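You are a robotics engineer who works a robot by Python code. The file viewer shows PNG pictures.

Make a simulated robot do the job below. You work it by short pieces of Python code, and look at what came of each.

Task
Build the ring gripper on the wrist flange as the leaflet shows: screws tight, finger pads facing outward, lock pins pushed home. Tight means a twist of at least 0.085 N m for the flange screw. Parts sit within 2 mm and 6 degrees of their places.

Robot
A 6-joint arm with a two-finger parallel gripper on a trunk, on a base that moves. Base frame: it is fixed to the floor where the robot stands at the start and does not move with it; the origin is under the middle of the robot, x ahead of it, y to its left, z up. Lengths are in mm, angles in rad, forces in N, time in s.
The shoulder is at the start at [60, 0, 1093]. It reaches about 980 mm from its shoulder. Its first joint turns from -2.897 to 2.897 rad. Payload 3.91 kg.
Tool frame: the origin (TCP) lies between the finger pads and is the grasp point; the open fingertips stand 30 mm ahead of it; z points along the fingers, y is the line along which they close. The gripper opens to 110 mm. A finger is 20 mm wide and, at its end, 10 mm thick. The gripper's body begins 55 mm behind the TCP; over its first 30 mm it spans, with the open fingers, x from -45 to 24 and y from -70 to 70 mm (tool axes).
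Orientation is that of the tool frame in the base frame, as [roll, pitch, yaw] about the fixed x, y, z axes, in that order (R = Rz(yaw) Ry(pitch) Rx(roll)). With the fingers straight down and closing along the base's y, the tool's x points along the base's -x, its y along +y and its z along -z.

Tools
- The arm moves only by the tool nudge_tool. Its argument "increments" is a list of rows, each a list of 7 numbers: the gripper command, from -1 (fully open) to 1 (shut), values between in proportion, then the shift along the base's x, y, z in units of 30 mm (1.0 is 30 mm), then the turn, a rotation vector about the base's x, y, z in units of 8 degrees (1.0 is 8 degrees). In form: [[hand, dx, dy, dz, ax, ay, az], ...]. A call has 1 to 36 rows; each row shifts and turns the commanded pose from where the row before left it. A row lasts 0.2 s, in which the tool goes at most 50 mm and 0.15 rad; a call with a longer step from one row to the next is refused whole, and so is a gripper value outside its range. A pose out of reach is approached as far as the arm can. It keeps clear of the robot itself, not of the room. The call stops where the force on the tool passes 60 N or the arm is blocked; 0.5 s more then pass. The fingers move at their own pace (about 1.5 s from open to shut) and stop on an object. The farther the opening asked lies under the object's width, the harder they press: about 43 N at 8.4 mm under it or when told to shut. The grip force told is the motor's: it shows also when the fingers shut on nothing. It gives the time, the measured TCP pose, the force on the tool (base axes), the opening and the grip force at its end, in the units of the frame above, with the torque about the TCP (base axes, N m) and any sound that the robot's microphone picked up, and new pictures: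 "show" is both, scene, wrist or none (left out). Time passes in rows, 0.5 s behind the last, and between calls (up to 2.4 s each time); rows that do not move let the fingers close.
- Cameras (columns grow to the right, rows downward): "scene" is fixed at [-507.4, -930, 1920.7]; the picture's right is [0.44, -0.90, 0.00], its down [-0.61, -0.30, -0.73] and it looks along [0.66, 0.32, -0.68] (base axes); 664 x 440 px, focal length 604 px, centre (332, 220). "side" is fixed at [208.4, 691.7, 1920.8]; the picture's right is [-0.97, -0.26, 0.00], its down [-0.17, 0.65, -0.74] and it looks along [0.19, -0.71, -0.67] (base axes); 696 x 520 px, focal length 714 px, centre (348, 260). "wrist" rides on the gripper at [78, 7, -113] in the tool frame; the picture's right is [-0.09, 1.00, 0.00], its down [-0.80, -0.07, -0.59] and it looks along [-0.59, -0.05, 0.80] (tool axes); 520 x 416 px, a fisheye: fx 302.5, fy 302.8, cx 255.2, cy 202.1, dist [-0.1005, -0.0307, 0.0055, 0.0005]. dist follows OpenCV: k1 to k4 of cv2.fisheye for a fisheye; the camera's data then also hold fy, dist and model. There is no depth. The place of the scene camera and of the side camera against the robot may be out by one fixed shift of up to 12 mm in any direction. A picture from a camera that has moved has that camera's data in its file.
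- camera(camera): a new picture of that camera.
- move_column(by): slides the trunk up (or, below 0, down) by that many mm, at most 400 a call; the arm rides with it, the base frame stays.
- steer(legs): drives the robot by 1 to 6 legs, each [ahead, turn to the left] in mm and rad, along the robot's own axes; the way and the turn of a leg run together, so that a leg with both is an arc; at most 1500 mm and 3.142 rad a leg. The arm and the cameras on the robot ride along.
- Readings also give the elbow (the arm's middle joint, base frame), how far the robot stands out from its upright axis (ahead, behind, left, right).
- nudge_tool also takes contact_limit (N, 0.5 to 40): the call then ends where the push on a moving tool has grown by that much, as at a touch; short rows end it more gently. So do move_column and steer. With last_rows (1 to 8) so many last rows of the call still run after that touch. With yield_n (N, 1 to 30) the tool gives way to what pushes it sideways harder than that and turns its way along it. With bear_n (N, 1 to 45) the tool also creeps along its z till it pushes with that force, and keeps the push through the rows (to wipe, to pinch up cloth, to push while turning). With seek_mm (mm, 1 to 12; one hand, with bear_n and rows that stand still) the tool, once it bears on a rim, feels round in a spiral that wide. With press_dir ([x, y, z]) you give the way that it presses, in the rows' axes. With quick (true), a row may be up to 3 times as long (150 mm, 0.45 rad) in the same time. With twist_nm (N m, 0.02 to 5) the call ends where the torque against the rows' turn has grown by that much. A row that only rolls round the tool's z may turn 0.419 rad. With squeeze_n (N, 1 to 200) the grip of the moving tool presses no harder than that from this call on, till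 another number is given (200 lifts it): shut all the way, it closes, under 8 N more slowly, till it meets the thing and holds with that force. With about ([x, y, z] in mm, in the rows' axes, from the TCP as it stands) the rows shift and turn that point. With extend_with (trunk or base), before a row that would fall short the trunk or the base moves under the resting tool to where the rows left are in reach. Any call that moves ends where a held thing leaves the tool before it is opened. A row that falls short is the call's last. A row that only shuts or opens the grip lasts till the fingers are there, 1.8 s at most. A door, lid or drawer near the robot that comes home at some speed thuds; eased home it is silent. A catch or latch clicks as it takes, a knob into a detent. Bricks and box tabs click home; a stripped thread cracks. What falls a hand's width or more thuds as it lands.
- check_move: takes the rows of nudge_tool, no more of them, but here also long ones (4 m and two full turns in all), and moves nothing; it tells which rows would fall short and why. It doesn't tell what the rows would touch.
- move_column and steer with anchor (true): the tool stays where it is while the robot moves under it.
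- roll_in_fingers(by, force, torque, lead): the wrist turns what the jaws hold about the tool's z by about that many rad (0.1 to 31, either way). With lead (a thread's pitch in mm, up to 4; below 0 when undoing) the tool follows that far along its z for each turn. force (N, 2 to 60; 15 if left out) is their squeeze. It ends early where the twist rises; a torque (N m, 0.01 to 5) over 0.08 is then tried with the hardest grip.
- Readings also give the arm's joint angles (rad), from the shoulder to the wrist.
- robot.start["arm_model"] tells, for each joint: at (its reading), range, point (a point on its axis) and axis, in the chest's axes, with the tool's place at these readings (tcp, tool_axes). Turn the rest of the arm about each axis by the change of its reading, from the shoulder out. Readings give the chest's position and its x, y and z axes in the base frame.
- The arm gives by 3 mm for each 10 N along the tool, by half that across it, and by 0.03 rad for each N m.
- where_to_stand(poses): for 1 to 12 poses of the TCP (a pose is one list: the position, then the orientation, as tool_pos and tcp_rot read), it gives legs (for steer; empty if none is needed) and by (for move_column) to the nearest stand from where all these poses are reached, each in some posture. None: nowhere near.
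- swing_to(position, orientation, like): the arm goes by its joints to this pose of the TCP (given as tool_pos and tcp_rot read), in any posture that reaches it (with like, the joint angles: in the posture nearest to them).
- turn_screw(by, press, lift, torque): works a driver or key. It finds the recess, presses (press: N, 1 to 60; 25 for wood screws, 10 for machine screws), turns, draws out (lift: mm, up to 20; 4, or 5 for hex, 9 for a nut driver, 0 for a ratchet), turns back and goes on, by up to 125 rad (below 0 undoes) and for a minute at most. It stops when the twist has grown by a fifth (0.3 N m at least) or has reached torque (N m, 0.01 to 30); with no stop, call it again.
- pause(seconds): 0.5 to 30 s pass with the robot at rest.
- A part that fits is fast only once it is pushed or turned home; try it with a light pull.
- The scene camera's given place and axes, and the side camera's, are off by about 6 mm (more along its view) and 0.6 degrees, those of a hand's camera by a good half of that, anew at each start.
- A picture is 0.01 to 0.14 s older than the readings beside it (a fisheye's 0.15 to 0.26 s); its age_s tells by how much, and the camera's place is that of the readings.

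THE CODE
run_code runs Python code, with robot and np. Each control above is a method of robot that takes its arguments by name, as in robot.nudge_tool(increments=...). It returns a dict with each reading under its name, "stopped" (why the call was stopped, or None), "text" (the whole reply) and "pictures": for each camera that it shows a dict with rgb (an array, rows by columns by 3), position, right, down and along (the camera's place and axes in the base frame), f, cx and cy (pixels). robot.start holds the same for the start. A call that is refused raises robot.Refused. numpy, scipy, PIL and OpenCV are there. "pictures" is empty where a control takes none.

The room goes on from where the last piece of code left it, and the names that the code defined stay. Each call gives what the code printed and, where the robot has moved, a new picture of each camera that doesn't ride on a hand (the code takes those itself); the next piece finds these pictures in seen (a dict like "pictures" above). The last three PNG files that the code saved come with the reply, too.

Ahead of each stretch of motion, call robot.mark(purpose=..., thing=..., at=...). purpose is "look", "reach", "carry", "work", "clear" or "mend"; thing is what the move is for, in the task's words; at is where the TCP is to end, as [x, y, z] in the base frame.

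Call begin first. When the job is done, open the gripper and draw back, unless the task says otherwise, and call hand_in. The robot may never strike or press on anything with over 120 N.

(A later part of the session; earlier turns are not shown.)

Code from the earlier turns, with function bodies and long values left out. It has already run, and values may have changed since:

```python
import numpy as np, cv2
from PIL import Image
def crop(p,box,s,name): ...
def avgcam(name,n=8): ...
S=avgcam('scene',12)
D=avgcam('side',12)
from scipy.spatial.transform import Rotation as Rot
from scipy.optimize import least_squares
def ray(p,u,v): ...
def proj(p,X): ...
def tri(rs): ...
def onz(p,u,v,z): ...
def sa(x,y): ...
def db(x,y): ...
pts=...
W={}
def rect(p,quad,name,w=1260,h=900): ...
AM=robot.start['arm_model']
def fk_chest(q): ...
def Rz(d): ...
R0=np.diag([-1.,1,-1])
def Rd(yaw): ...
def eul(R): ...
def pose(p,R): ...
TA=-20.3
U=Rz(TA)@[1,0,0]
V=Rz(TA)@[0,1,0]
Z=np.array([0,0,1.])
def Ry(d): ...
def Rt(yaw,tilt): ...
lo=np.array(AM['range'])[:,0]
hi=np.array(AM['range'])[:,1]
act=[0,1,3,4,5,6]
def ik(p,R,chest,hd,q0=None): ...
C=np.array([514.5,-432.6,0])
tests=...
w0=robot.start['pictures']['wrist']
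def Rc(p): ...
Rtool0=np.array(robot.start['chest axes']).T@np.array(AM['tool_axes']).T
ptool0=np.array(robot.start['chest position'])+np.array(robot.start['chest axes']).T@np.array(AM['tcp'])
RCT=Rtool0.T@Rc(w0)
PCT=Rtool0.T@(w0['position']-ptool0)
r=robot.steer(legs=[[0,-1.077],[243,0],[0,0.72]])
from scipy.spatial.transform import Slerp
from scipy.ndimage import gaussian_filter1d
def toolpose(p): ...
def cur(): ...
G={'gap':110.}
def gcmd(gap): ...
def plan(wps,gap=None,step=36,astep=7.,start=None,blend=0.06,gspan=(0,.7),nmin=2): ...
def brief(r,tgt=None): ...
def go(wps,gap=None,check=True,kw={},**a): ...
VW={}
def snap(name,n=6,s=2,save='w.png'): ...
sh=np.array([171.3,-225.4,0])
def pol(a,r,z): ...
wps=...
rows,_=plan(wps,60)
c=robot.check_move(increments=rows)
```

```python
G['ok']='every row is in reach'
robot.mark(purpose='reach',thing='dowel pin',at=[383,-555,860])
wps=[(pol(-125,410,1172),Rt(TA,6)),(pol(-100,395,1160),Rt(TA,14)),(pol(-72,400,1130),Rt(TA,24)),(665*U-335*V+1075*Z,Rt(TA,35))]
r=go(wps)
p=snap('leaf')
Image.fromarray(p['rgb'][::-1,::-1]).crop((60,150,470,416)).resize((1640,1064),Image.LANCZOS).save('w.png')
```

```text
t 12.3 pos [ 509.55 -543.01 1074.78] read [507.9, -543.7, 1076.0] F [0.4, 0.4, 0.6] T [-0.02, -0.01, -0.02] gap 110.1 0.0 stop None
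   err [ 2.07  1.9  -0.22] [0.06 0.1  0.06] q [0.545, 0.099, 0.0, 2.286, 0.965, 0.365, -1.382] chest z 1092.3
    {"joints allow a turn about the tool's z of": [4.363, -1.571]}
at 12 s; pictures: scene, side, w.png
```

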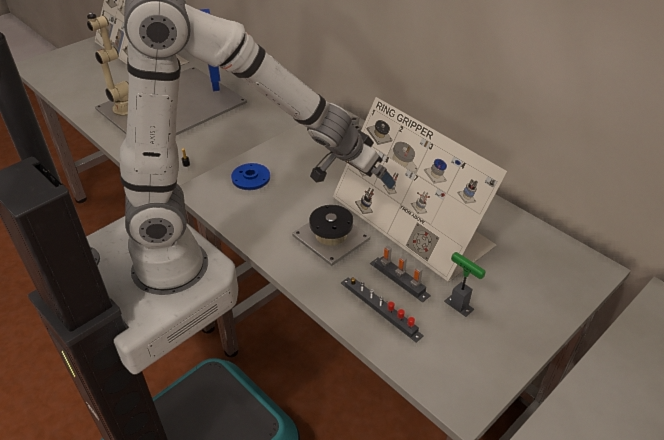

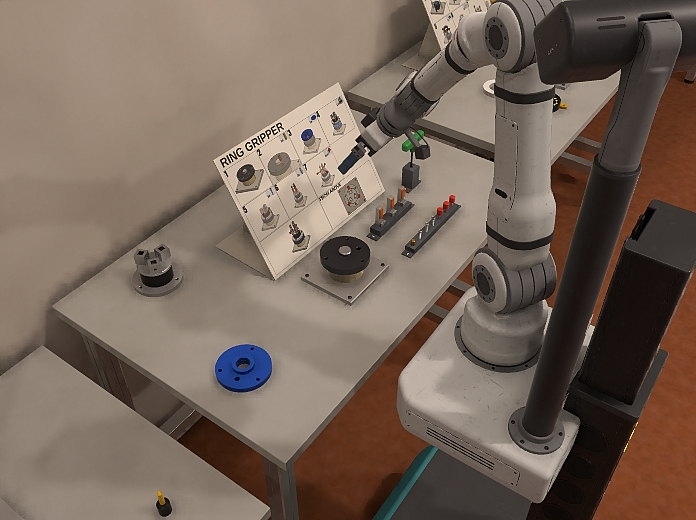

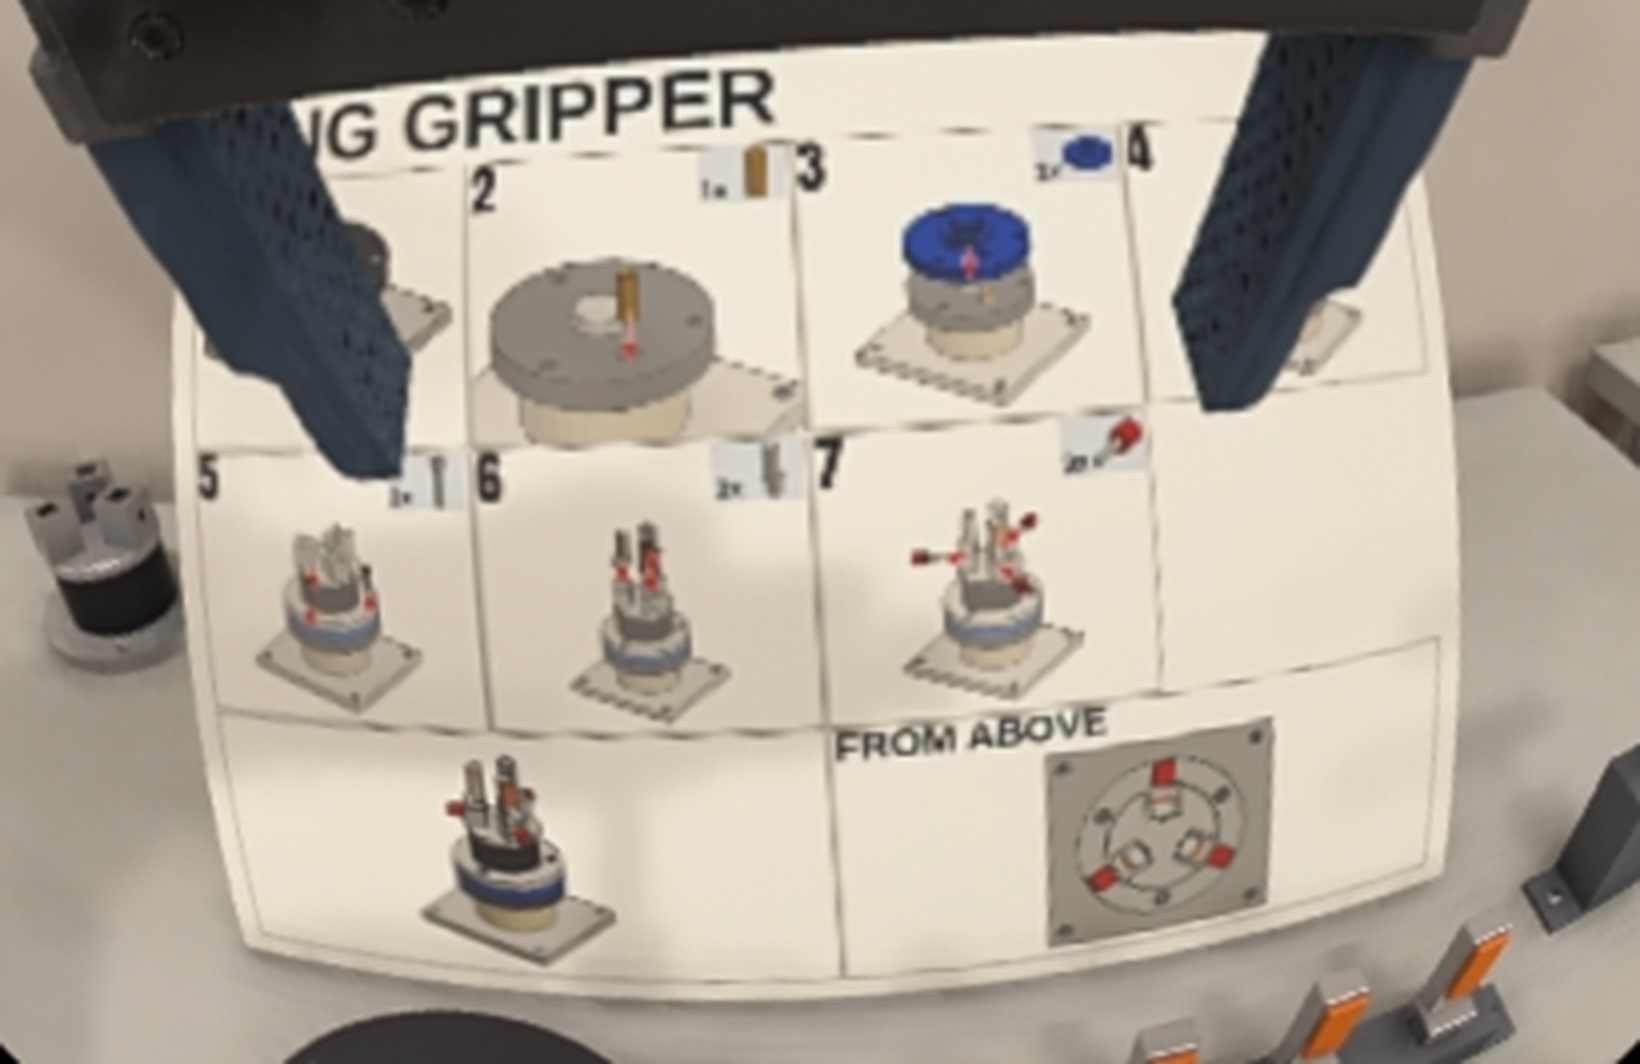

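```python
def fkr(r,ch=None):
    a,b,_=fk_chest(r['joint angles']);A=np.array(r['chest axes']).T
    return np.array(r['chest position'])+A@a,A@b
print(r['text'])
print(fkr(r)[0],cur()[0],r['tool_pos'],wps[-1][0])
print(Rot.from_matrix(fkr(r)[1]@cur()[1].T).as_rotvec(degrees=True))
for i in range(3):
    w=robot.camera(camera='wrist');print(w.keys(),w['pictures']['wrist']['position'],w['pictures']['wrist']['along']*100)
```

```text
time_s: 12.3
tool_pos: [507.9, -543.7, 1076.0]
tcp_rot: [3.14, 0.611, 2.79]
contact_force: [0.4, 0.4, 0.6]
wrist_torque: [-0.02, -0.01, -0.02]
finger_gap: 110.1
grasp_force: 0.0
joint angles: [0.545, 0.099, 0.0, 2.286, 0.965, 0.365, -1.382]
elbow: [219.2, -288.4, 1488.2]
joints allow a turn about the tool's z of: [4.363, -1.571]
trunk travel left (down, up): [-517.0, 93.0]
robot x, y, heading: [115.3, -204.4, -0.341]
stands out: [510.0, 260.0, 263.0, 263.0]
chest position: [115.1, -205.4, 1092.3]
chest axes: [[0.9425, -0.3341, 0.0001], [0.3341, 0.9425, -0.0001], [-0.0001, 0.0001, 1.0]]
[ 509.32 -543.33 1075.89] [ 509.55 -543.01 1074.78] [507.9, -543.7, 1076.0] [ 507.47 -544.91 1075.  ]
[ 0.04 -0.17  0.07]
dict_keys(['stopped', 'text', 'taken', 'pictures']) [ 391.1 -492.2 1122.8] [ 86.98 -37.6  -31.94]
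dict_keys(['stopped', 'text', 'taken', 'pictures']) [ 391.1 -492.2 1122.8] [ 86.98 -37.6  -31.94]
dict_keys(['stopped', 'text', 'taken', 'pictures']) [ 391.1 -492.2 1122.8] [ 86.98 -37.6  -31.94]
at 12 s; pictures: none, as the robot has not moved
```

```python
LOG=[]
_brief=brief
def brief(r,tgt=None):
    p,R=cur();f=fkr(r);LOG.append((r['time_s'],p,R,f,np.array(r['tool_pos']),r['tcp_rot'],tgt));G['r']=r
    print('t',r['time_s'],'cam',p,'fk',f[0],'read',r['tool_pos'],'F',r['contact_force'],'T',r['wrist_torque'],'gap',r['finger_gap'],r['grasp_force'],'stop',r['stopped'])
    if tgt is not None: print('   err',p-tgt[0],None if tgt[1] is None else Rot.from_matrix(R@tgt[1].T).as_rotvec(degrees=True),'q',r['joint angles'],'chest',r['chest position'])
    ex={k:v for k,v in r.items() if k not in robot.start and not k.startswith('joints allow')}
    if ex: print('   ',ex)
def snap(name,n=6,s=2.5,save='w.png'):
    p=avgcam('wrist',n);p['r']={k:v for k,v in G['r'].items() if k!='pictures'};VW[name]=p
    if save: crop(p,(0,0,520,416),s,save)
    return p
VW['leaf']['r']=r
r=go([(605*U-340*V+980*Z,Rd(TA+65))],gap=70)
p=snap('d1')
```

```text
t 15.3 cam [ 447.22 -530.4   979.71] fk [ 448.62 -531.57  981.15] read [448.4, -531.4, 981.2] F [0.5, -0.4, 0.6] T [-0.01, 0.02, 0.01] gap 69.9 0.1 stop None
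   err [-2.24 -1.63 -0.29] [ 0.08 -0.14 -0.12] q [0.496, 0.319, 0.0, 2.183, 0.005, 0.639, -1.618] chest [115.1, -205.6, 1092.3]
at 15 s; pictures: scene, side, w.png
```

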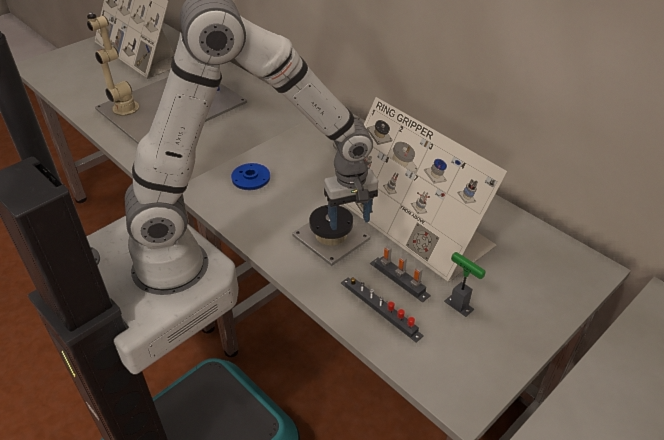

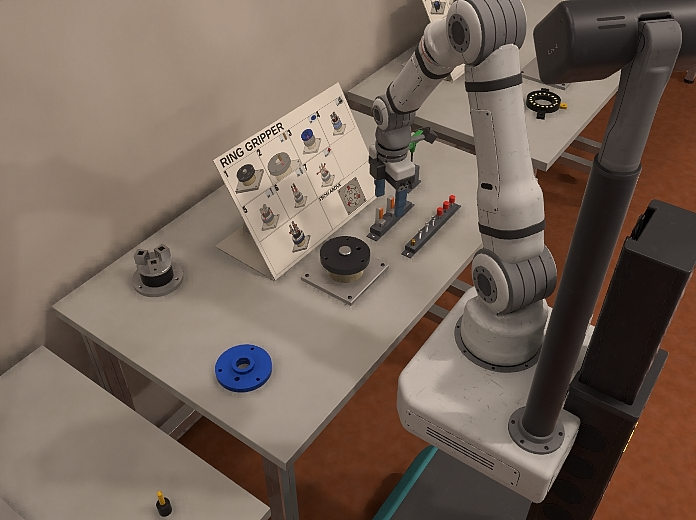

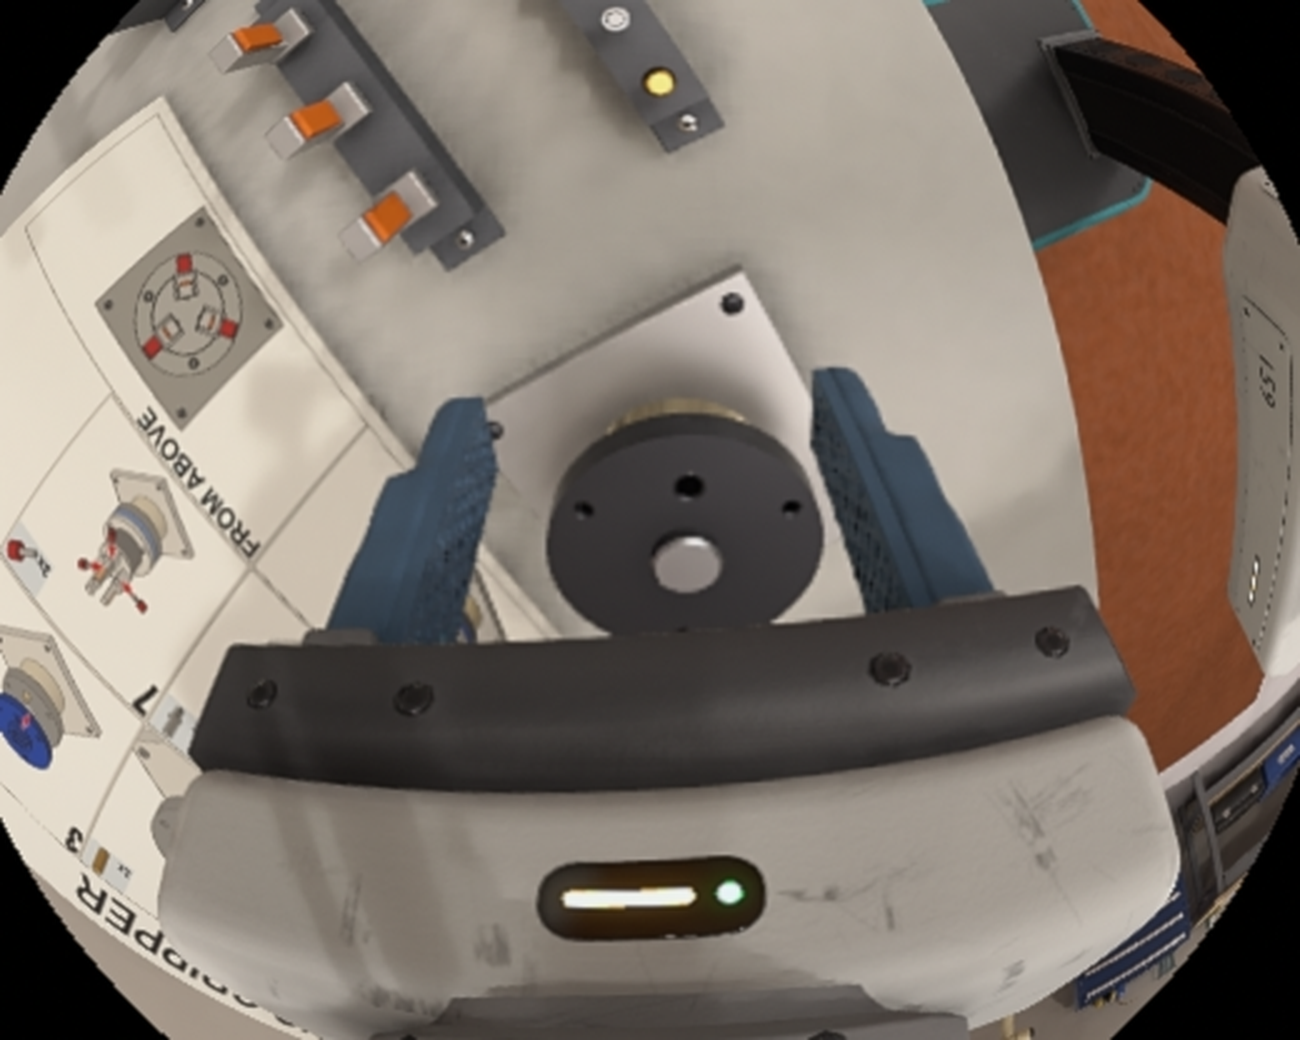

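```python
def fuse(p):
    r=p['r'];a,A=toolpose(p);b,B=fkr(r);c=np.array(r['tool_pos']);Cc=Rot.from_euler('xyz',r['tcp_rot']).as_matrix()
    return (a+b+c)/3,Rot.from_matrix([A,B,Cc]).mean().as_matrix()
def px(x,y,s=2.5,o=(0,0)): return (o[0]+x/s-.5,o[1]+y/s-.5)
for k,q in {'dowel':(659,82),'s1':(615,19),'b2':(732,302),'dowelhole':(689,486),'h1':(791,508),'h2':(584,511),'boss':(688,563),'r1':(687,122)}.items():
    X=onz(p,*px(*q),W[k][2]);print(k,X,X-W[k])
tp,tR=toolpose(p)
for X in [(10,35,30),(10,-35,30),(-10,35,30),(-10,-35,30),(10,45,30),(10,-45,30)]:
    print(X,(proj(p,tp+tR@X)[0]+.5)*2.5)
def zoom(items,name='z.png',half=20,s=8,cols=4):
    n=len(items);w=2*half*s;im=np.zeros((((n-1)//cols+1)*w,min(n,cols)*w,3),np.uint8)
    for i,(p,u,v,lab) in enumerate(items):
        M=np.array([[1/s,0,u-(w/2)/s],[0,1/s,v-(w/2)/s]])
        t=cv2.warpAffine(p['rgb'],M,(w,w),flags=cv2.INTER_CUBIC|cv2.WARP_INVERSE_MAP).copy()
        t=(255*(t/255.)**.75).astype(np.uint8)
        cv2.drawMarker(t,(w//2,w//2),(0,255,0),cv2.MARKER_CROSS,12,1);cv2.putText(t,lab,(4,16),0,.55,(255,0,255),2);cv2.rectangle(t,(0,0),(w-1,w-1),(255,255,255),1)
        im[i//cols*w:i//cols*w+w,i%cols*w:i%cols*w+w]=t
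    Image.fromarray(im).save(name)
crop(p,(160,130,370,230),7,'a.png')
```

```text
dowel [ 393.82 -566.15  839.21] [ 10.29 -10.71   0.  ]
s1 [ 384.1  -592.5   848.81] [10.99 -8.85  0.  ]
b2 [ 443.63 -487.72  824.23] [  6.96 -15.09   0.  ]
dowelhole [ 491.97 -471.26  878.38] [  2.74 -17.28   0.  ]
h1 [ 475.66 -436.15  878.1 ] [  4.81 -19.8    0.  ]
h2 [ 524.33 -492.51  877.61] [  2.55 -14.13   0.  ]
boss [ 514.44 -452.1   885.05] [ -0.1  -19.47   0.  ]
r1 [ 400.56 -546.44  814.72] [  9.95 -12.48   0.  ]
(10, 35, 30) [800.35 351.72]
(10, -35, 30) [473.85 377.72]
(-10, 35, 30) [798.97 431.95]
(-10, -35, 30) [490.78 455.06]
(10, 45, 30) [845.19 350.05]
(10, -45, 30) [430.89 382.96]
at 15 s; pictures: a.png
```

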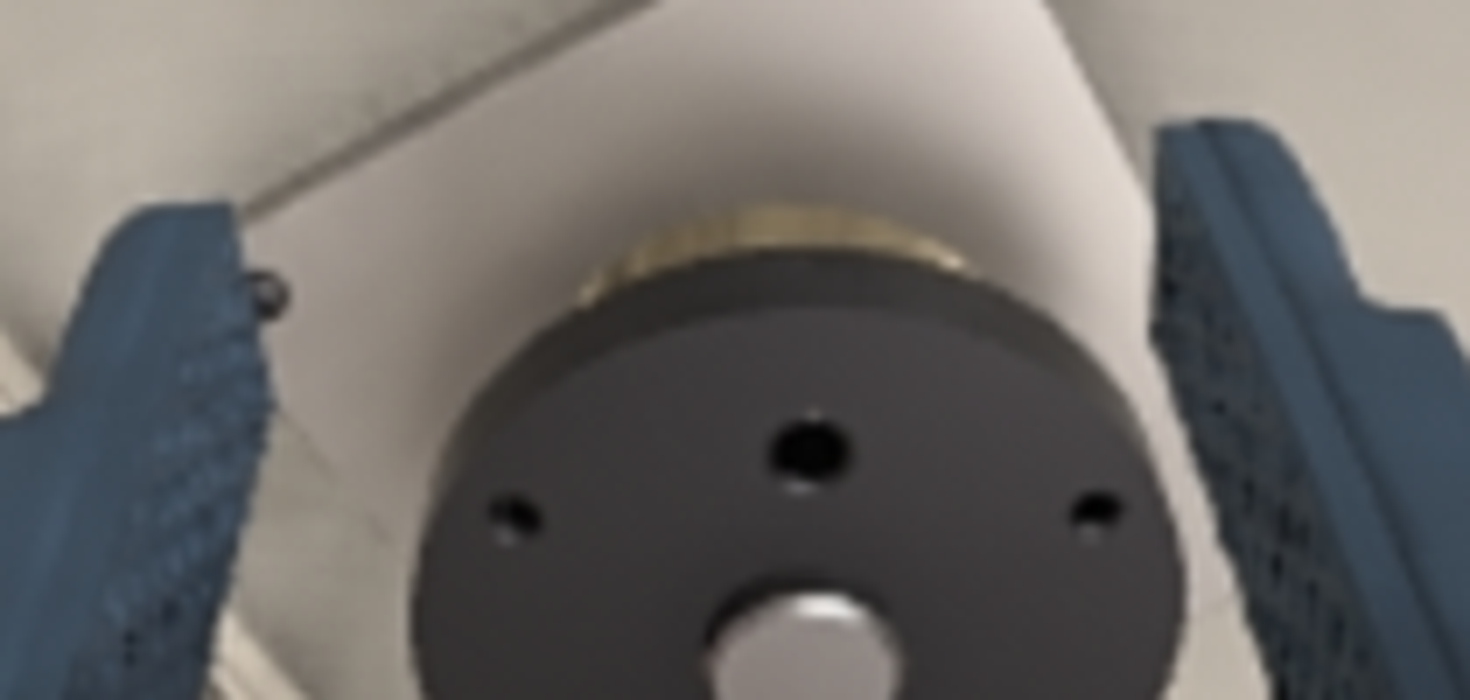

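```python
robot.mark(purpose='reach',thing='dowel pin',at=[393,-568,846])
r=go([(np.array([393,-568,895]),Rd(TA+90))],gap=28)
p=snap('d2')
crop(VW['leaf'],(0,0,520,230),3,'a.png')
```

```text
t 16.8 cam [ 392.72 -568.39  896.55] fk [ 392.83 -568.98  896.5 ] read [393.0, -568.7, 896.4] F [0.3, 0.1, -1.0] T [0.06, 0.0, -0.02] gap 27.9 0.0 stop None
   err [-0.28 -0.39  1.55] [-0.02  0.02 -0.14] q [0.658, 0.501, 0.0, 2.227, -0.002, 0.415, -2.211] chest [115.3, -205.6, 1092.3]
at 17 s; pictures: scene, side, w.png, a.png
```

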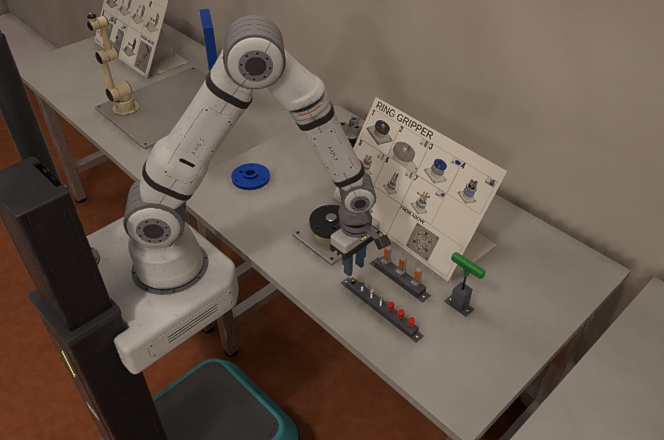

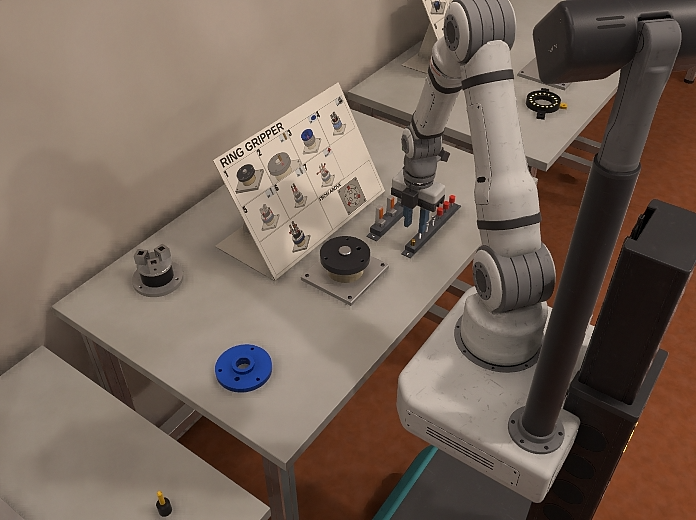

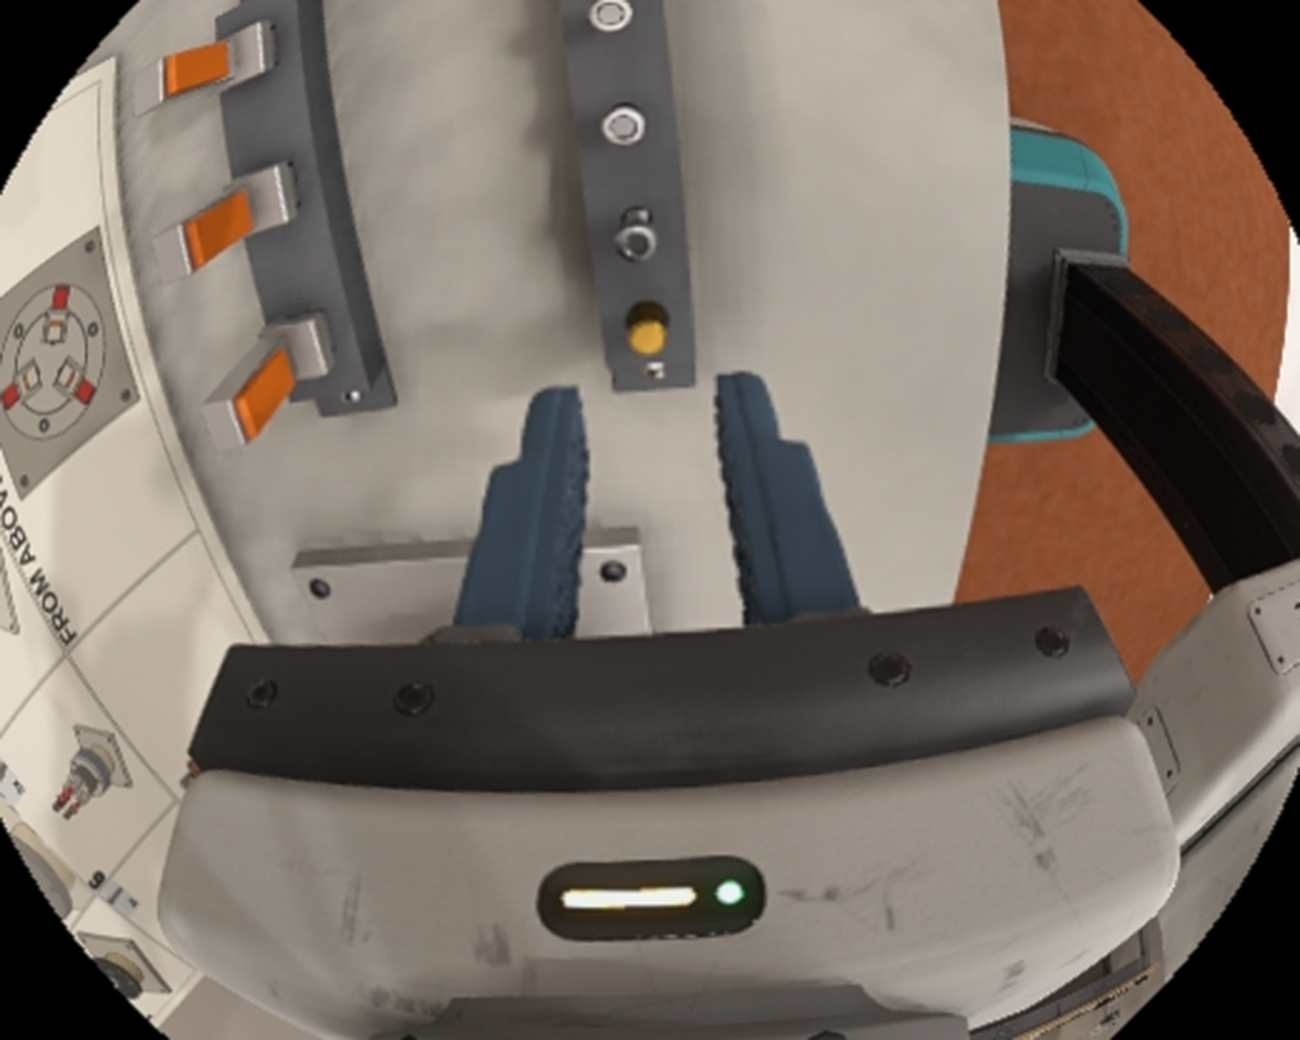

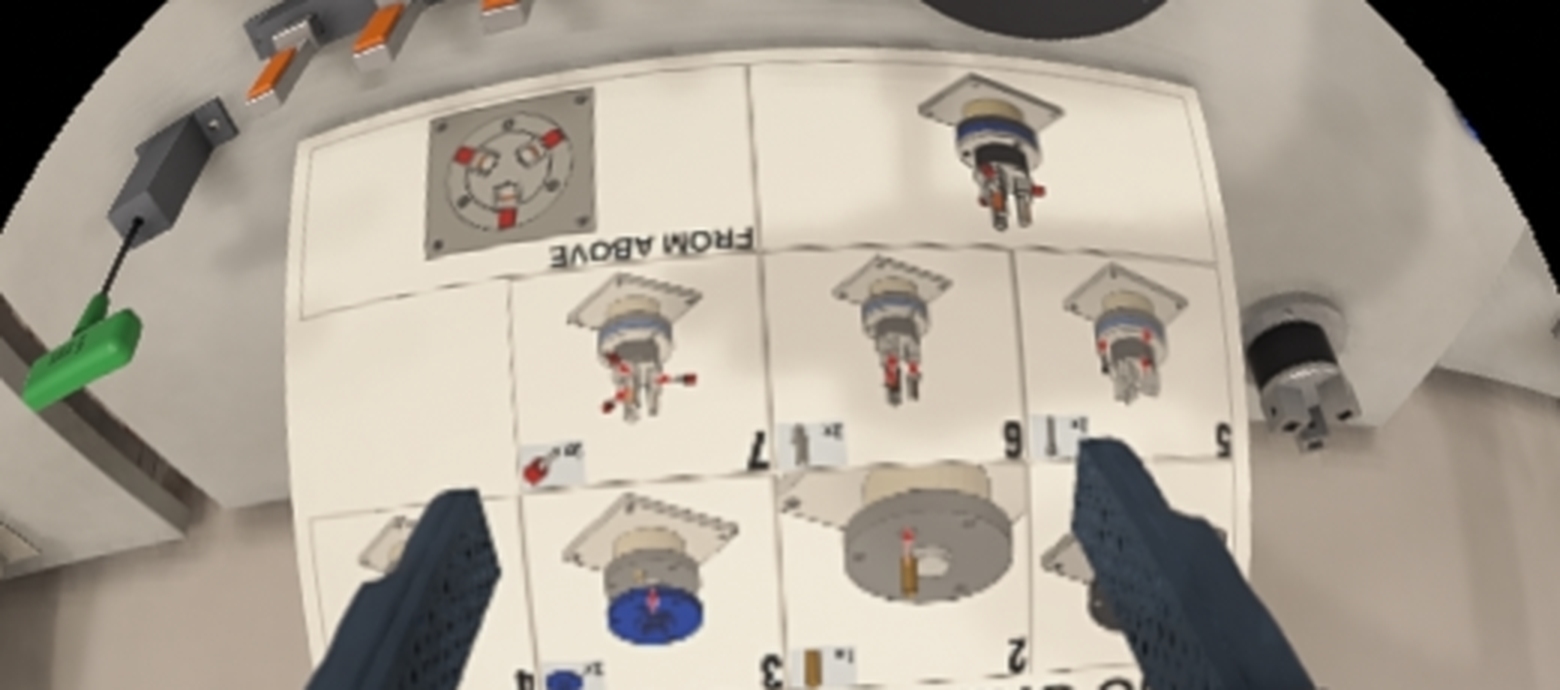

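```python
VW['S']=S;VW['D']=D
OBS={}
def ob(view,s=2.5,o=(0,0),sig=None,**k):
    for n,q in k.items(): OBS[(view,n)]=(*px(*q,s,o),sig or (0.35 if view in('S','D') else 0.5))
for k,(a,b) in pts.items():
    if k in('key','f1','f2','f3'): continue
    ob('S',5,(280,190),**{k:a});ob('D',5,(290,120),**{k:b})
ob('S',5,(280,190),TL=(689,173),TR=(786,241),BL=(640,273),BR=(733,342),leafBR=(840,455),b3=(424,229),kh=(852,546))
ob('D',5,(290,120),TL=(252,357),TR=(326,296),BL=(298,461),BR=(372,400),leafBR=(476,354),r2=(418,581),b4=(85,777))
ob('leaf',3,BR=(441,127),BL=(580,100),TR=(437,245),TL=(584,221),leafBR=(298,143),mb=(747,65),fc=(760,253),keyhole=(138,221),kh=(214,123))
ob('d1',BR=(200,222),BL=(269,323),TR=(108,305),TL=(182,413),leafBR=(164,96),mb=(366,427),fc=(254,570),dowel=(659,82),s1=(615,19),b2=(732,302),dowelhole=(689,486),h1=(791,508),h2=(584,511),boss=(688,564),r1=(687,122),r2=(464,239),b3=(494,430))
ob('d2',BR=(90,247),BL=(126,396),TL=(24,481),leafBR=(116,56),mb=(197,531),fc=(67,656),dowel=(647,336),s1=(637,243),s2=(623,126),s3=(610,13),b2=(613,571),b3=(319,588),r1=(654,370),r2=(351,396))
HE=np.zeros(6);VP={};PT=dict(W)
TOOLOBS=[]  # (tool-frame point, u, v, sigma)
def rv(x): return Rot.from_rotvec(np.radians(x)).as_matrix()
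def mkcam(p,d,he):
    q={k:v for k,v in p.items()}
    if p.get('model')=='fisheye':
        if 'fused' not in p: p['fused']=fuse(p)
        t,R=p['fused'];t=t+d[:3];R=rv(d[3:])@R
        q['tp'],q['tR']=t,R
        q['position']=t+R@(PCT+he[:3]);M=R@rv(he[3:])@RCT
    else: q['position']=p['position']+d[:3];M=rv(d[3:])@Rc(p)
    q['right'],q['down'],q['along']=M.T;return q
def toolcam(he=None):
    he=HE if he is None else he
    q=dict(w0);q['position']=PCT+he[:3];q['right'],q['down'],q['along']=(rv(he[3:])@RCT).T;return q
def cam(v): return mkcam(VW[v],VP.get(v,np.zeros(6)),HE)
EXTRA=[]
FT=np.array([9.,0,29.]);FOBS=[]
def ba(verbose=True):
    global HE,FT
    views=sorted({v for v,n in OBS});names=sorted({n for v,n in OBS if sum(m==n for _,m in OBS)>1})
    for n in names:
        if n not in PT: PT[n]=tri([ray(cam(v),*OBS[(v,m)][:2]) for v,m in OBS if m==n])[0]
    by={v:[(names.index(n),OBS[(w,n)]) for w,n in OBS if w==v and n in names] for v in views}
    nv=len(views)
    def f(x,rep=False):
        he=x[:6];ft=x[6:9];P=x[9+6*nv:].reshape(-1,3);res=[he[:3]/2.5,he[3:]/.3,(ft-[9,0,29])/[1.,.7,1.]]
        for i,v in enumerate(views):
            d=x[9+6*i:15+6*i];c=mkcam(VW[v],d,he)
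            res+=[d[:3]/.5,d[3:]/.08] if 'tp' in c else [d[:3]/9,d[3:]/.5]
            if not by[v]: continue
            ii=[a for a,_ in by[v]];o=np.array([b for _,b in by[v]]);e=proj(c,P[ii])-o[:,:2];res.append((e/o[:,2:]).ravel())
            if rep: print(v,d,'rms %.2f'%np.sqrt((e**2).mean()),[(names[a],ee.round(1).tolist()) for a,ee in zip(ii,e) if np.abs(ee).max()>1.])
        tc=toolcam(he)
        for sgn,gap,u,v in FOBS:
            e=proj(tc,[ft[0],sgn*(gap/2+ft[1]),ft[2]])[0]-[u,v];res.append(e/.5)
            if rep and np.abs(e).max()>.7: print('finger',sgn,gap,e)
        Pd=dict(zip(names,P))
        for g in EXTRA: res.append(np.atleast_1d(g(Pd)))
        return np.concatenate(res)
    x0=np.r_[HE,FT,np.concatenate([VP.get(v,np.zeros(6)) for v in views]),np.concatenate([PT[n] for n in names])]
    s=least_squares(f,x0,loss='soft_l1',f_scale=2.);x=s.x;HE=x[:6];FT=x[6:9]
    sd=np.sqrt(np.diag(np.linalg.inv(s.jac.T@s.jac)))
    for i,v in enumerate(views): VP[v]=x[9+6*i:15+6*i]
    for i,n in enumerate(names): PT[n]=x[9+6*nv+3*i:][:3]
    f(x,True);print('HE',HE,sd[:6],'FT',FT)
    for i,n in enumerate(names):
        if verbose is True or (verbose and n in verbose): print(n,PT[n],sd[9+6*nv+3*i:][:3])
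EXTRA.append(lambda P:np.array([P['s1'][2]-P['s2'][2],P['s3'][2]-P['s2'][2],P['b1'][2]-P['b2'][2],P['b3'][2]-P['b2'][2],P['r1'][2]-P['r2'][2],P['h1'][2]-P['h2'][2],P['h3'][2]-P['h2'][2],P['dowelhole'][2]-P['h2'][2]])/.1)
FOBS+=[(1,69.9,*px(1157,128,7,(160,130))),(-1,69.9,*px(232,203,7,(160,130))),(1,27.9,*px(717,375)),(-1,27.9,*px(577,387)),(1,110.1,*px(1080,439,3)),(-1,110.1,*px(478,489,3))]
ba()
zoom([(VW[v],u,vv,str(s)) for v,(s,g,u,vv) in zip(['d1','d1','d2','d2','leaf','leaf'],FOBS)]+[(VW[v],*OBS[(v,'dowel')][:2],v) for v in('d1','d2')])
```

```text
D [-6.2  12.17  7.26  0.06 -0.06  0.33] rms 0.17 []
S [  6.91 -11.24 -10.17  -0.29  -0.17   0.  ] rms 0.13 []
d1 [-0.19  0.03 -0.57  0.04  0.03  0.  ] rms 0.26 []
d2 [ 0.2  -0.2   0.75  0.   -0.05 -0.12] rms 0.25 []
leaf [-0.01  0.16 -0.1  -0.02  0.02  0.05] rms 0.35 []
HE [ 4.67 -1.71 -0.84 -0.11 -0.09  0.43] [0.99 0.57 1.03 0.16 0.19 0.16] FT [ 9.84  0.96 28.89]
BL [ 569.78 -643.56  816.67] [1.1  0.78 1.86]
BR [ 546.16 -702.08  815.93] [1.04 0.96 1.91]
TL [ 597.03 -654.48  867.36] [1.25 0.83 1.67]
TR [ 573.67 -713.99  866.47] [1.17 1.11 1.79]
b1 [ 492.97 -364.78  807.34] [1.26 1.43 1.81]
b2 [ 446.77 -486.16  807.34] [0.78 0.9  1.81]
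b3 [ 558.89 -527.93  807.34] [1.17 0.8  1.81]
boss [ 525.96 -445.89  868.51] [1.1  1.04 1.74]
dowel [ 392.94 -569.71  824.07] [0.59 0.71 1.78]
dowelhole [ 500.36 -467.4   862.03] [0.94 0.93 1.64]
fc [ 634.07 -593.32  885.29] [1.81 0.8  1.83]
h1 [ 482.33 -429.39  862.02] [0.95 1.1  1.64]
h2 [ 534.05 -491.36  862.02] [1.03 0.86 1.64]
h3 [ 562.55 -416.7   862.02] [1.31 1.31 1.64]
keyhole [ 450.66 -818.47  856.71] [1.04 1.45 1.86]
kh [ 457.79 -794.41  800.27] [1.23 1.36 2.17]
leafBR [ 507.86 -771.44  802.46] [0.97 1.26 2.03]
mb [ 594.78 -577.51  807.44] [1.48 0.75 2.21]
p1 [ 350.54 -682.74  841.46] [0.96 1.12 1.95]
p2 [ 340.06 -711.51  841.8 ] [0.99 1.19 1.98]
p3 [ 329.64 -739.73  841.7 ] [1.04 1.26 2.01]
r1 [ 400.31 -548.5   799.71] [0.64 0.76 1.81]
r2 [ 494.33 -587.95  799.72] [0.83 0.7  1.81]
s1 [ 382.22 -597.82  834.84] [0.55 0.69 1.71]
s2 [ 371.78 -626.7   834.85] [0.57 0.73 1.71]
s3 [ 361.08 -655.21  834.85] [0.59 0.79 1.71]
at 17 s; pictures: z.png
```

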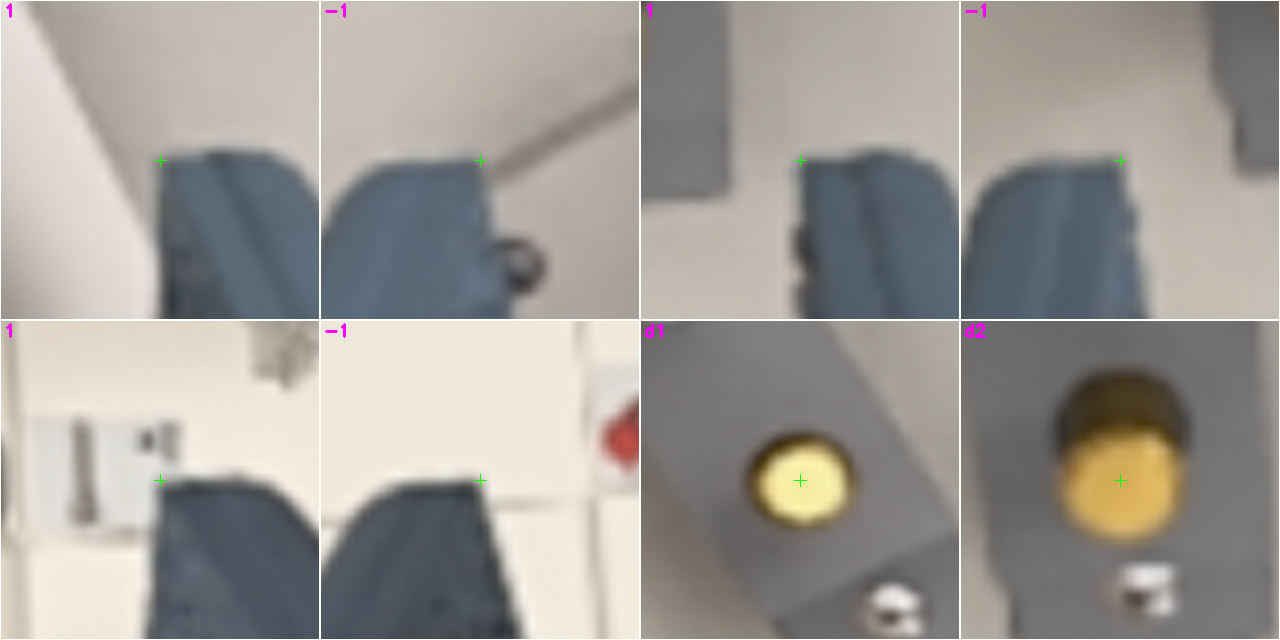

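```python
def camcur(): return toolpose(robot.camera(camera='wrist')['pictures']['wrist'])
def cur():
    p=dict(robot.camera(camera='wrist')['pictures']['wrist']);p['r']=G['r'];return fuse(p)
def brief(r,tgt=None):
    G['r']=r;p,R=cur();c=camcur();f=fkr(r);LOG.append((r['time_s'],c[0],c[1],f,np.array(r['tool_pos']),r['tcp_rot'],tgt))
    print('t',r['time_s'],'pos',p,'(cam',c[0]-p,'fk',f[0]-p,') F',r['contact_force'],'T',r['wrist_torque'],'gap',r['finger_gap'],r['grasp_force'],'stop',r['stopped'])
    if tgt is not None: print('   err',p-tgt[0],None if tgt[1] is None else Rot.from_matrix(R@tgt[1].T).as_rotvec(degrees=True),'q',r['joint angles'],'chest',r['chest position'])
    ex={k:v for k,v in r.items() if k not in robot.start and not k.startswith('joints allow')}
    if ex: print('   ',ex)
def grip(gap,n=1,**kw):
    r=robot.nudge_tool(increments=[[gcmd(gap),0,0,0,0,0,0]]*n,**kw);G['gap']=gap;brief(r);return r
r=go([(np.array([392.9,-569.7,847]),Rd(TA+90))],gap=22,step=20)
p=snap('d3')
c=cam('d3');print((proj(c,PT['dowel'])+.5)*2.5)
crop(p,(190,90,330,230),8,'a.png')
```

```text
t 18.1 pos [ 393.66 -570.45  846.88] (cam [-0.06  0.13 -1.01] fk [ 0.11  0.02 -0.01] ) F [0.4, 0.5, 1.5] T [0.02, -0.04, 0.03] gap 21.6 0.1 stop None
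   err [ 0.76 -0.75 -0.12] [ 0.05  0.09 -0.14] q [0.658, 0.627, 0.0, 2.215, -0.002, 0.302, -2.21] chest [115.2, -205.5, 1092.3]
[[655.79 436.53]]
at 18 s; pictures: scene, side, w.png, a.png
```

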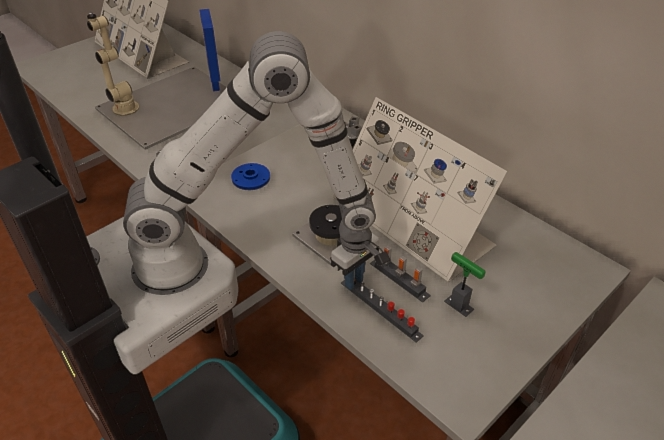

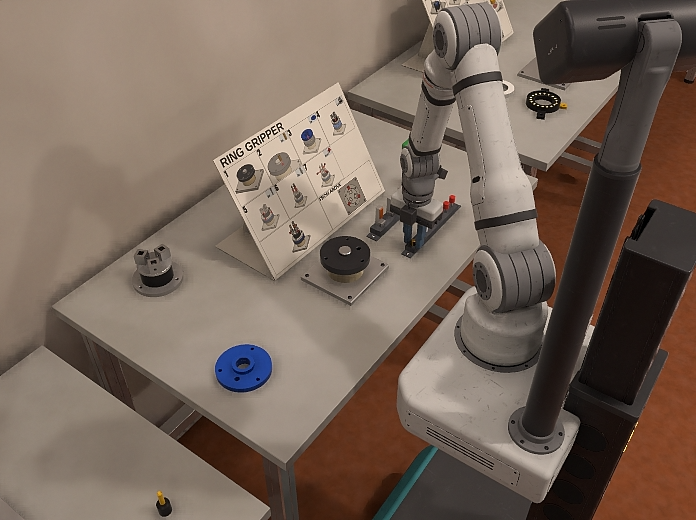

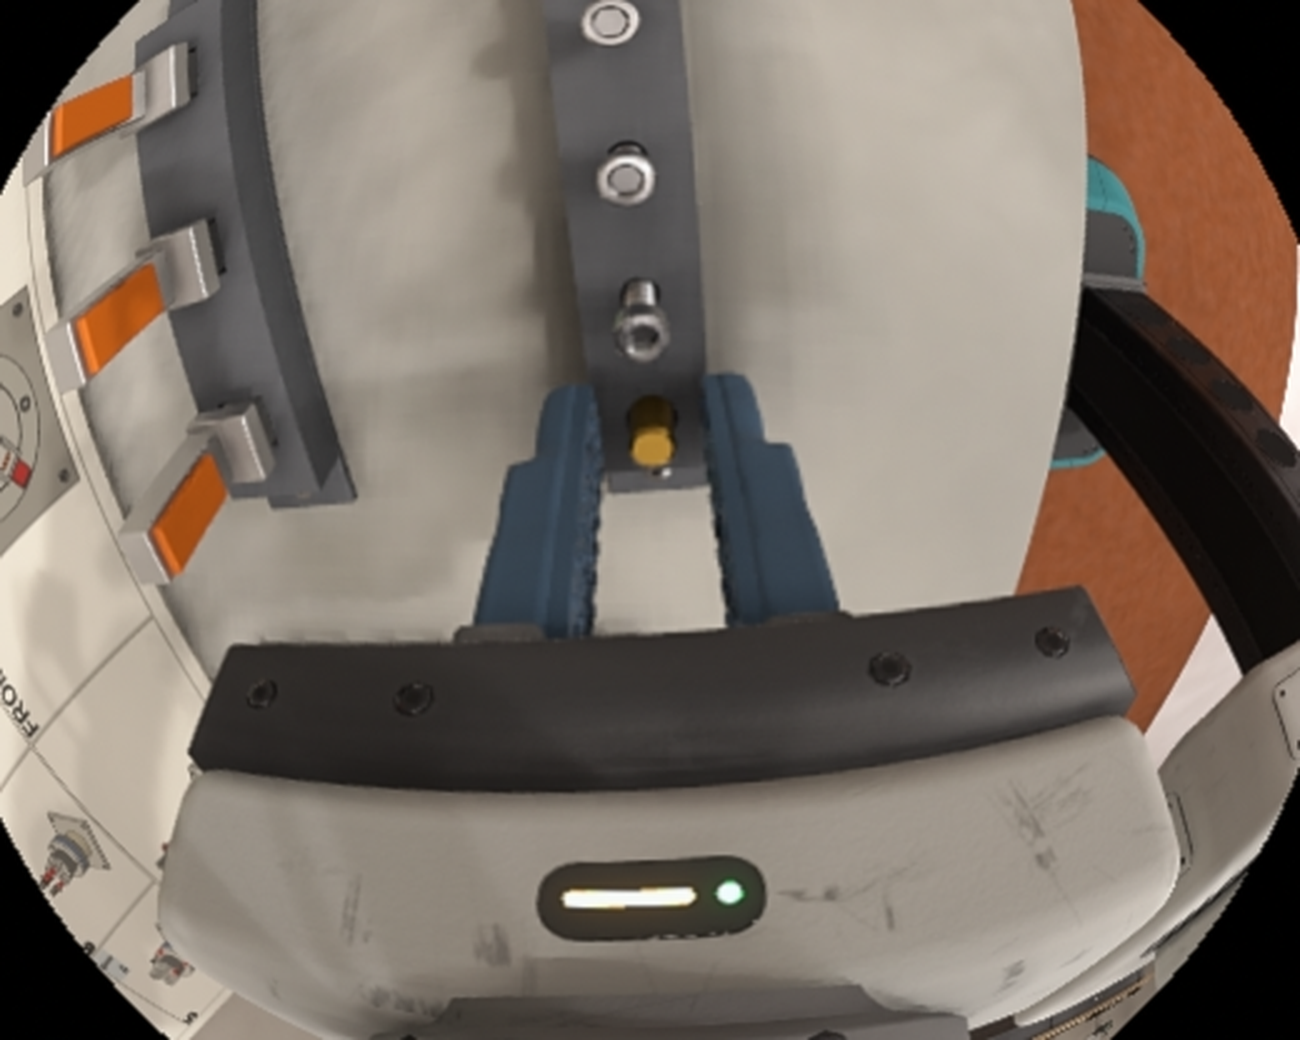

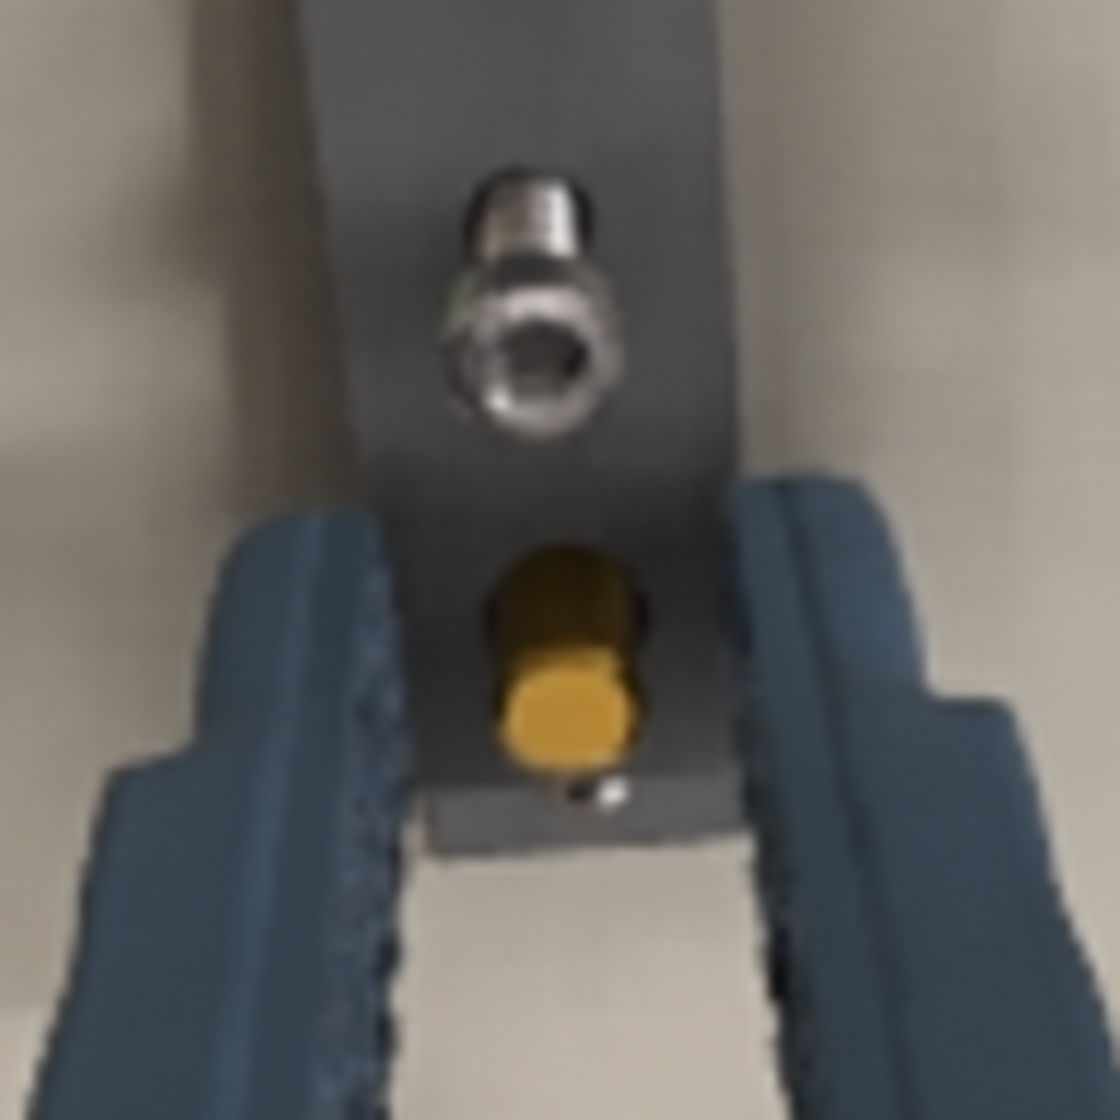

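```python
ob('d3',8,(190,90),dowel=(567,718),s1=(538,361))
ob('d3',s2=(626,178),s3=(610,21),BR=(17,310),BL=(63,476))
ob('d2',dowel=(647,337.5))
ba(['dowel','s1','s2','s3','dowelhole','boss','r1','h1','h2','h3'])
c=cam('d3');print(c['tR'].T@(PT['dowel']-c['tp']))
```

```text
D [-4.66  8.42  8.67  0.17 -0.06  0.29] rms 0.18 []
S [ 9.24 -6.77 -8.   -0.33 -0.04 -0.19] rms 0.11 []
d1 [-0.01  0.13 -0.61  0.06  0.03 -0.05] rms 0.27 []
d2 [ 0.61  0.43  0.64  0.01 -0.04 -0.25] rms 0.33 []
d3 [-0.67 -1.14  0.12 -0.02 -0.03  0.12] rms 0.32 []
leaf [ 0.03  0.23 -0.14  0.    0.02  0.05] rms 0.33 []
HE [ 5.27 -1.4  -0.69 -0.02 -0.24  0.47] [0.99 0.55 1.03 0.16 0.19 0.16] FT [10.04  0.97 28.91]
boss [ 526.13 -446.24  869.28] [1.06 0.99 1.6 ]
dowel [ 393.52 -569.37  825.52] [0.54 0.72 1.54]
dowelhole [ 500.53 -467.68  862.78] [0.91 0.9  1.47]
h1 [ 482.6  -429.73  862.77] [0.92 1.03 1.47]
h2 [ 534.15 -491.63  862.77] [0.98 0.83 1.47]
h3 [ 562.81 -417.27  862.77] [1.27 1.25 1.47]
r1 [ 400.68 -548.35  800.46] [0.61 0.76 1.6 ]
s1 [ 382.45 -597.56  835.7 ] [0.5  0.68 1.5 ]
s2 [ 371.88 -626.19  835.71] [0.5  0.69 1.5 ]
s3 [ 361.23 -654.1   835.71] [0.52 0.75 1.5 ]
[-2.26  0.24 21.48]
at 18 s; pictures: none, as the robot has not moved
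```

```python
r=grip(0)
p=snap('d4',save=None)
robot.mark(purpose='carry',thing='dowel pin',at=[500,-469,893])
p0,Rr=cur()
Rg=Rd(TA+90)
tg=PT['dowelhole']-Rg@[-2.3,0,0];tg[2]=922
r=go([(p0+[0,0,25],None),(p0+[5,5,78],None),(tg+[-30,-30,8],Rg),(tg,Rg)],step=22)
p=snap('d5')
crop(p,(190,90,330,230),8,'a.png')
S2=avgcam('scene');D2=avgcam('side')
zoom([(VW['d4'],261,170,'d4'),(S2,*proj(cam('S'),tg-40*Z)[0],'S'),(D2,*proj(cam('D'),tg-40*Z)[0],'D')],half=25,s=9)
```

```text
t 18.9 pos [ 393.94 -570.47  847.43] (cam [-0.23  0.27 -1.12] fk [ 0.37 -0.24  0.25] ) F [-0.3, 0.1, 2.4] T [0.04, 0.0, 0.04] gap 8.5 43.1 stop None
    {'mean force': [0.19, 0.29, 2.06]}
t 21.7 pos [ 499.7  -469.35  918.96] (cam [-0.3   0.09 -0.38] fk [ 0.1   0.36 -0.46] ) F [-0.5, 1.0, -0.7] T [0.05, 0.01, -0.01] gap 8.5 43.4 stop None
   err [-0.04  0.48 -3.04] [ 0.13 -0.25  0.3 ] q [0.3, 0.445, 0.0, 2.224, 0.01, 0.471, -1.873] chest [115.0, -205.4, 1090.9]
at 22 s; pictures: scene, side, w.png, a.png, z.png
```

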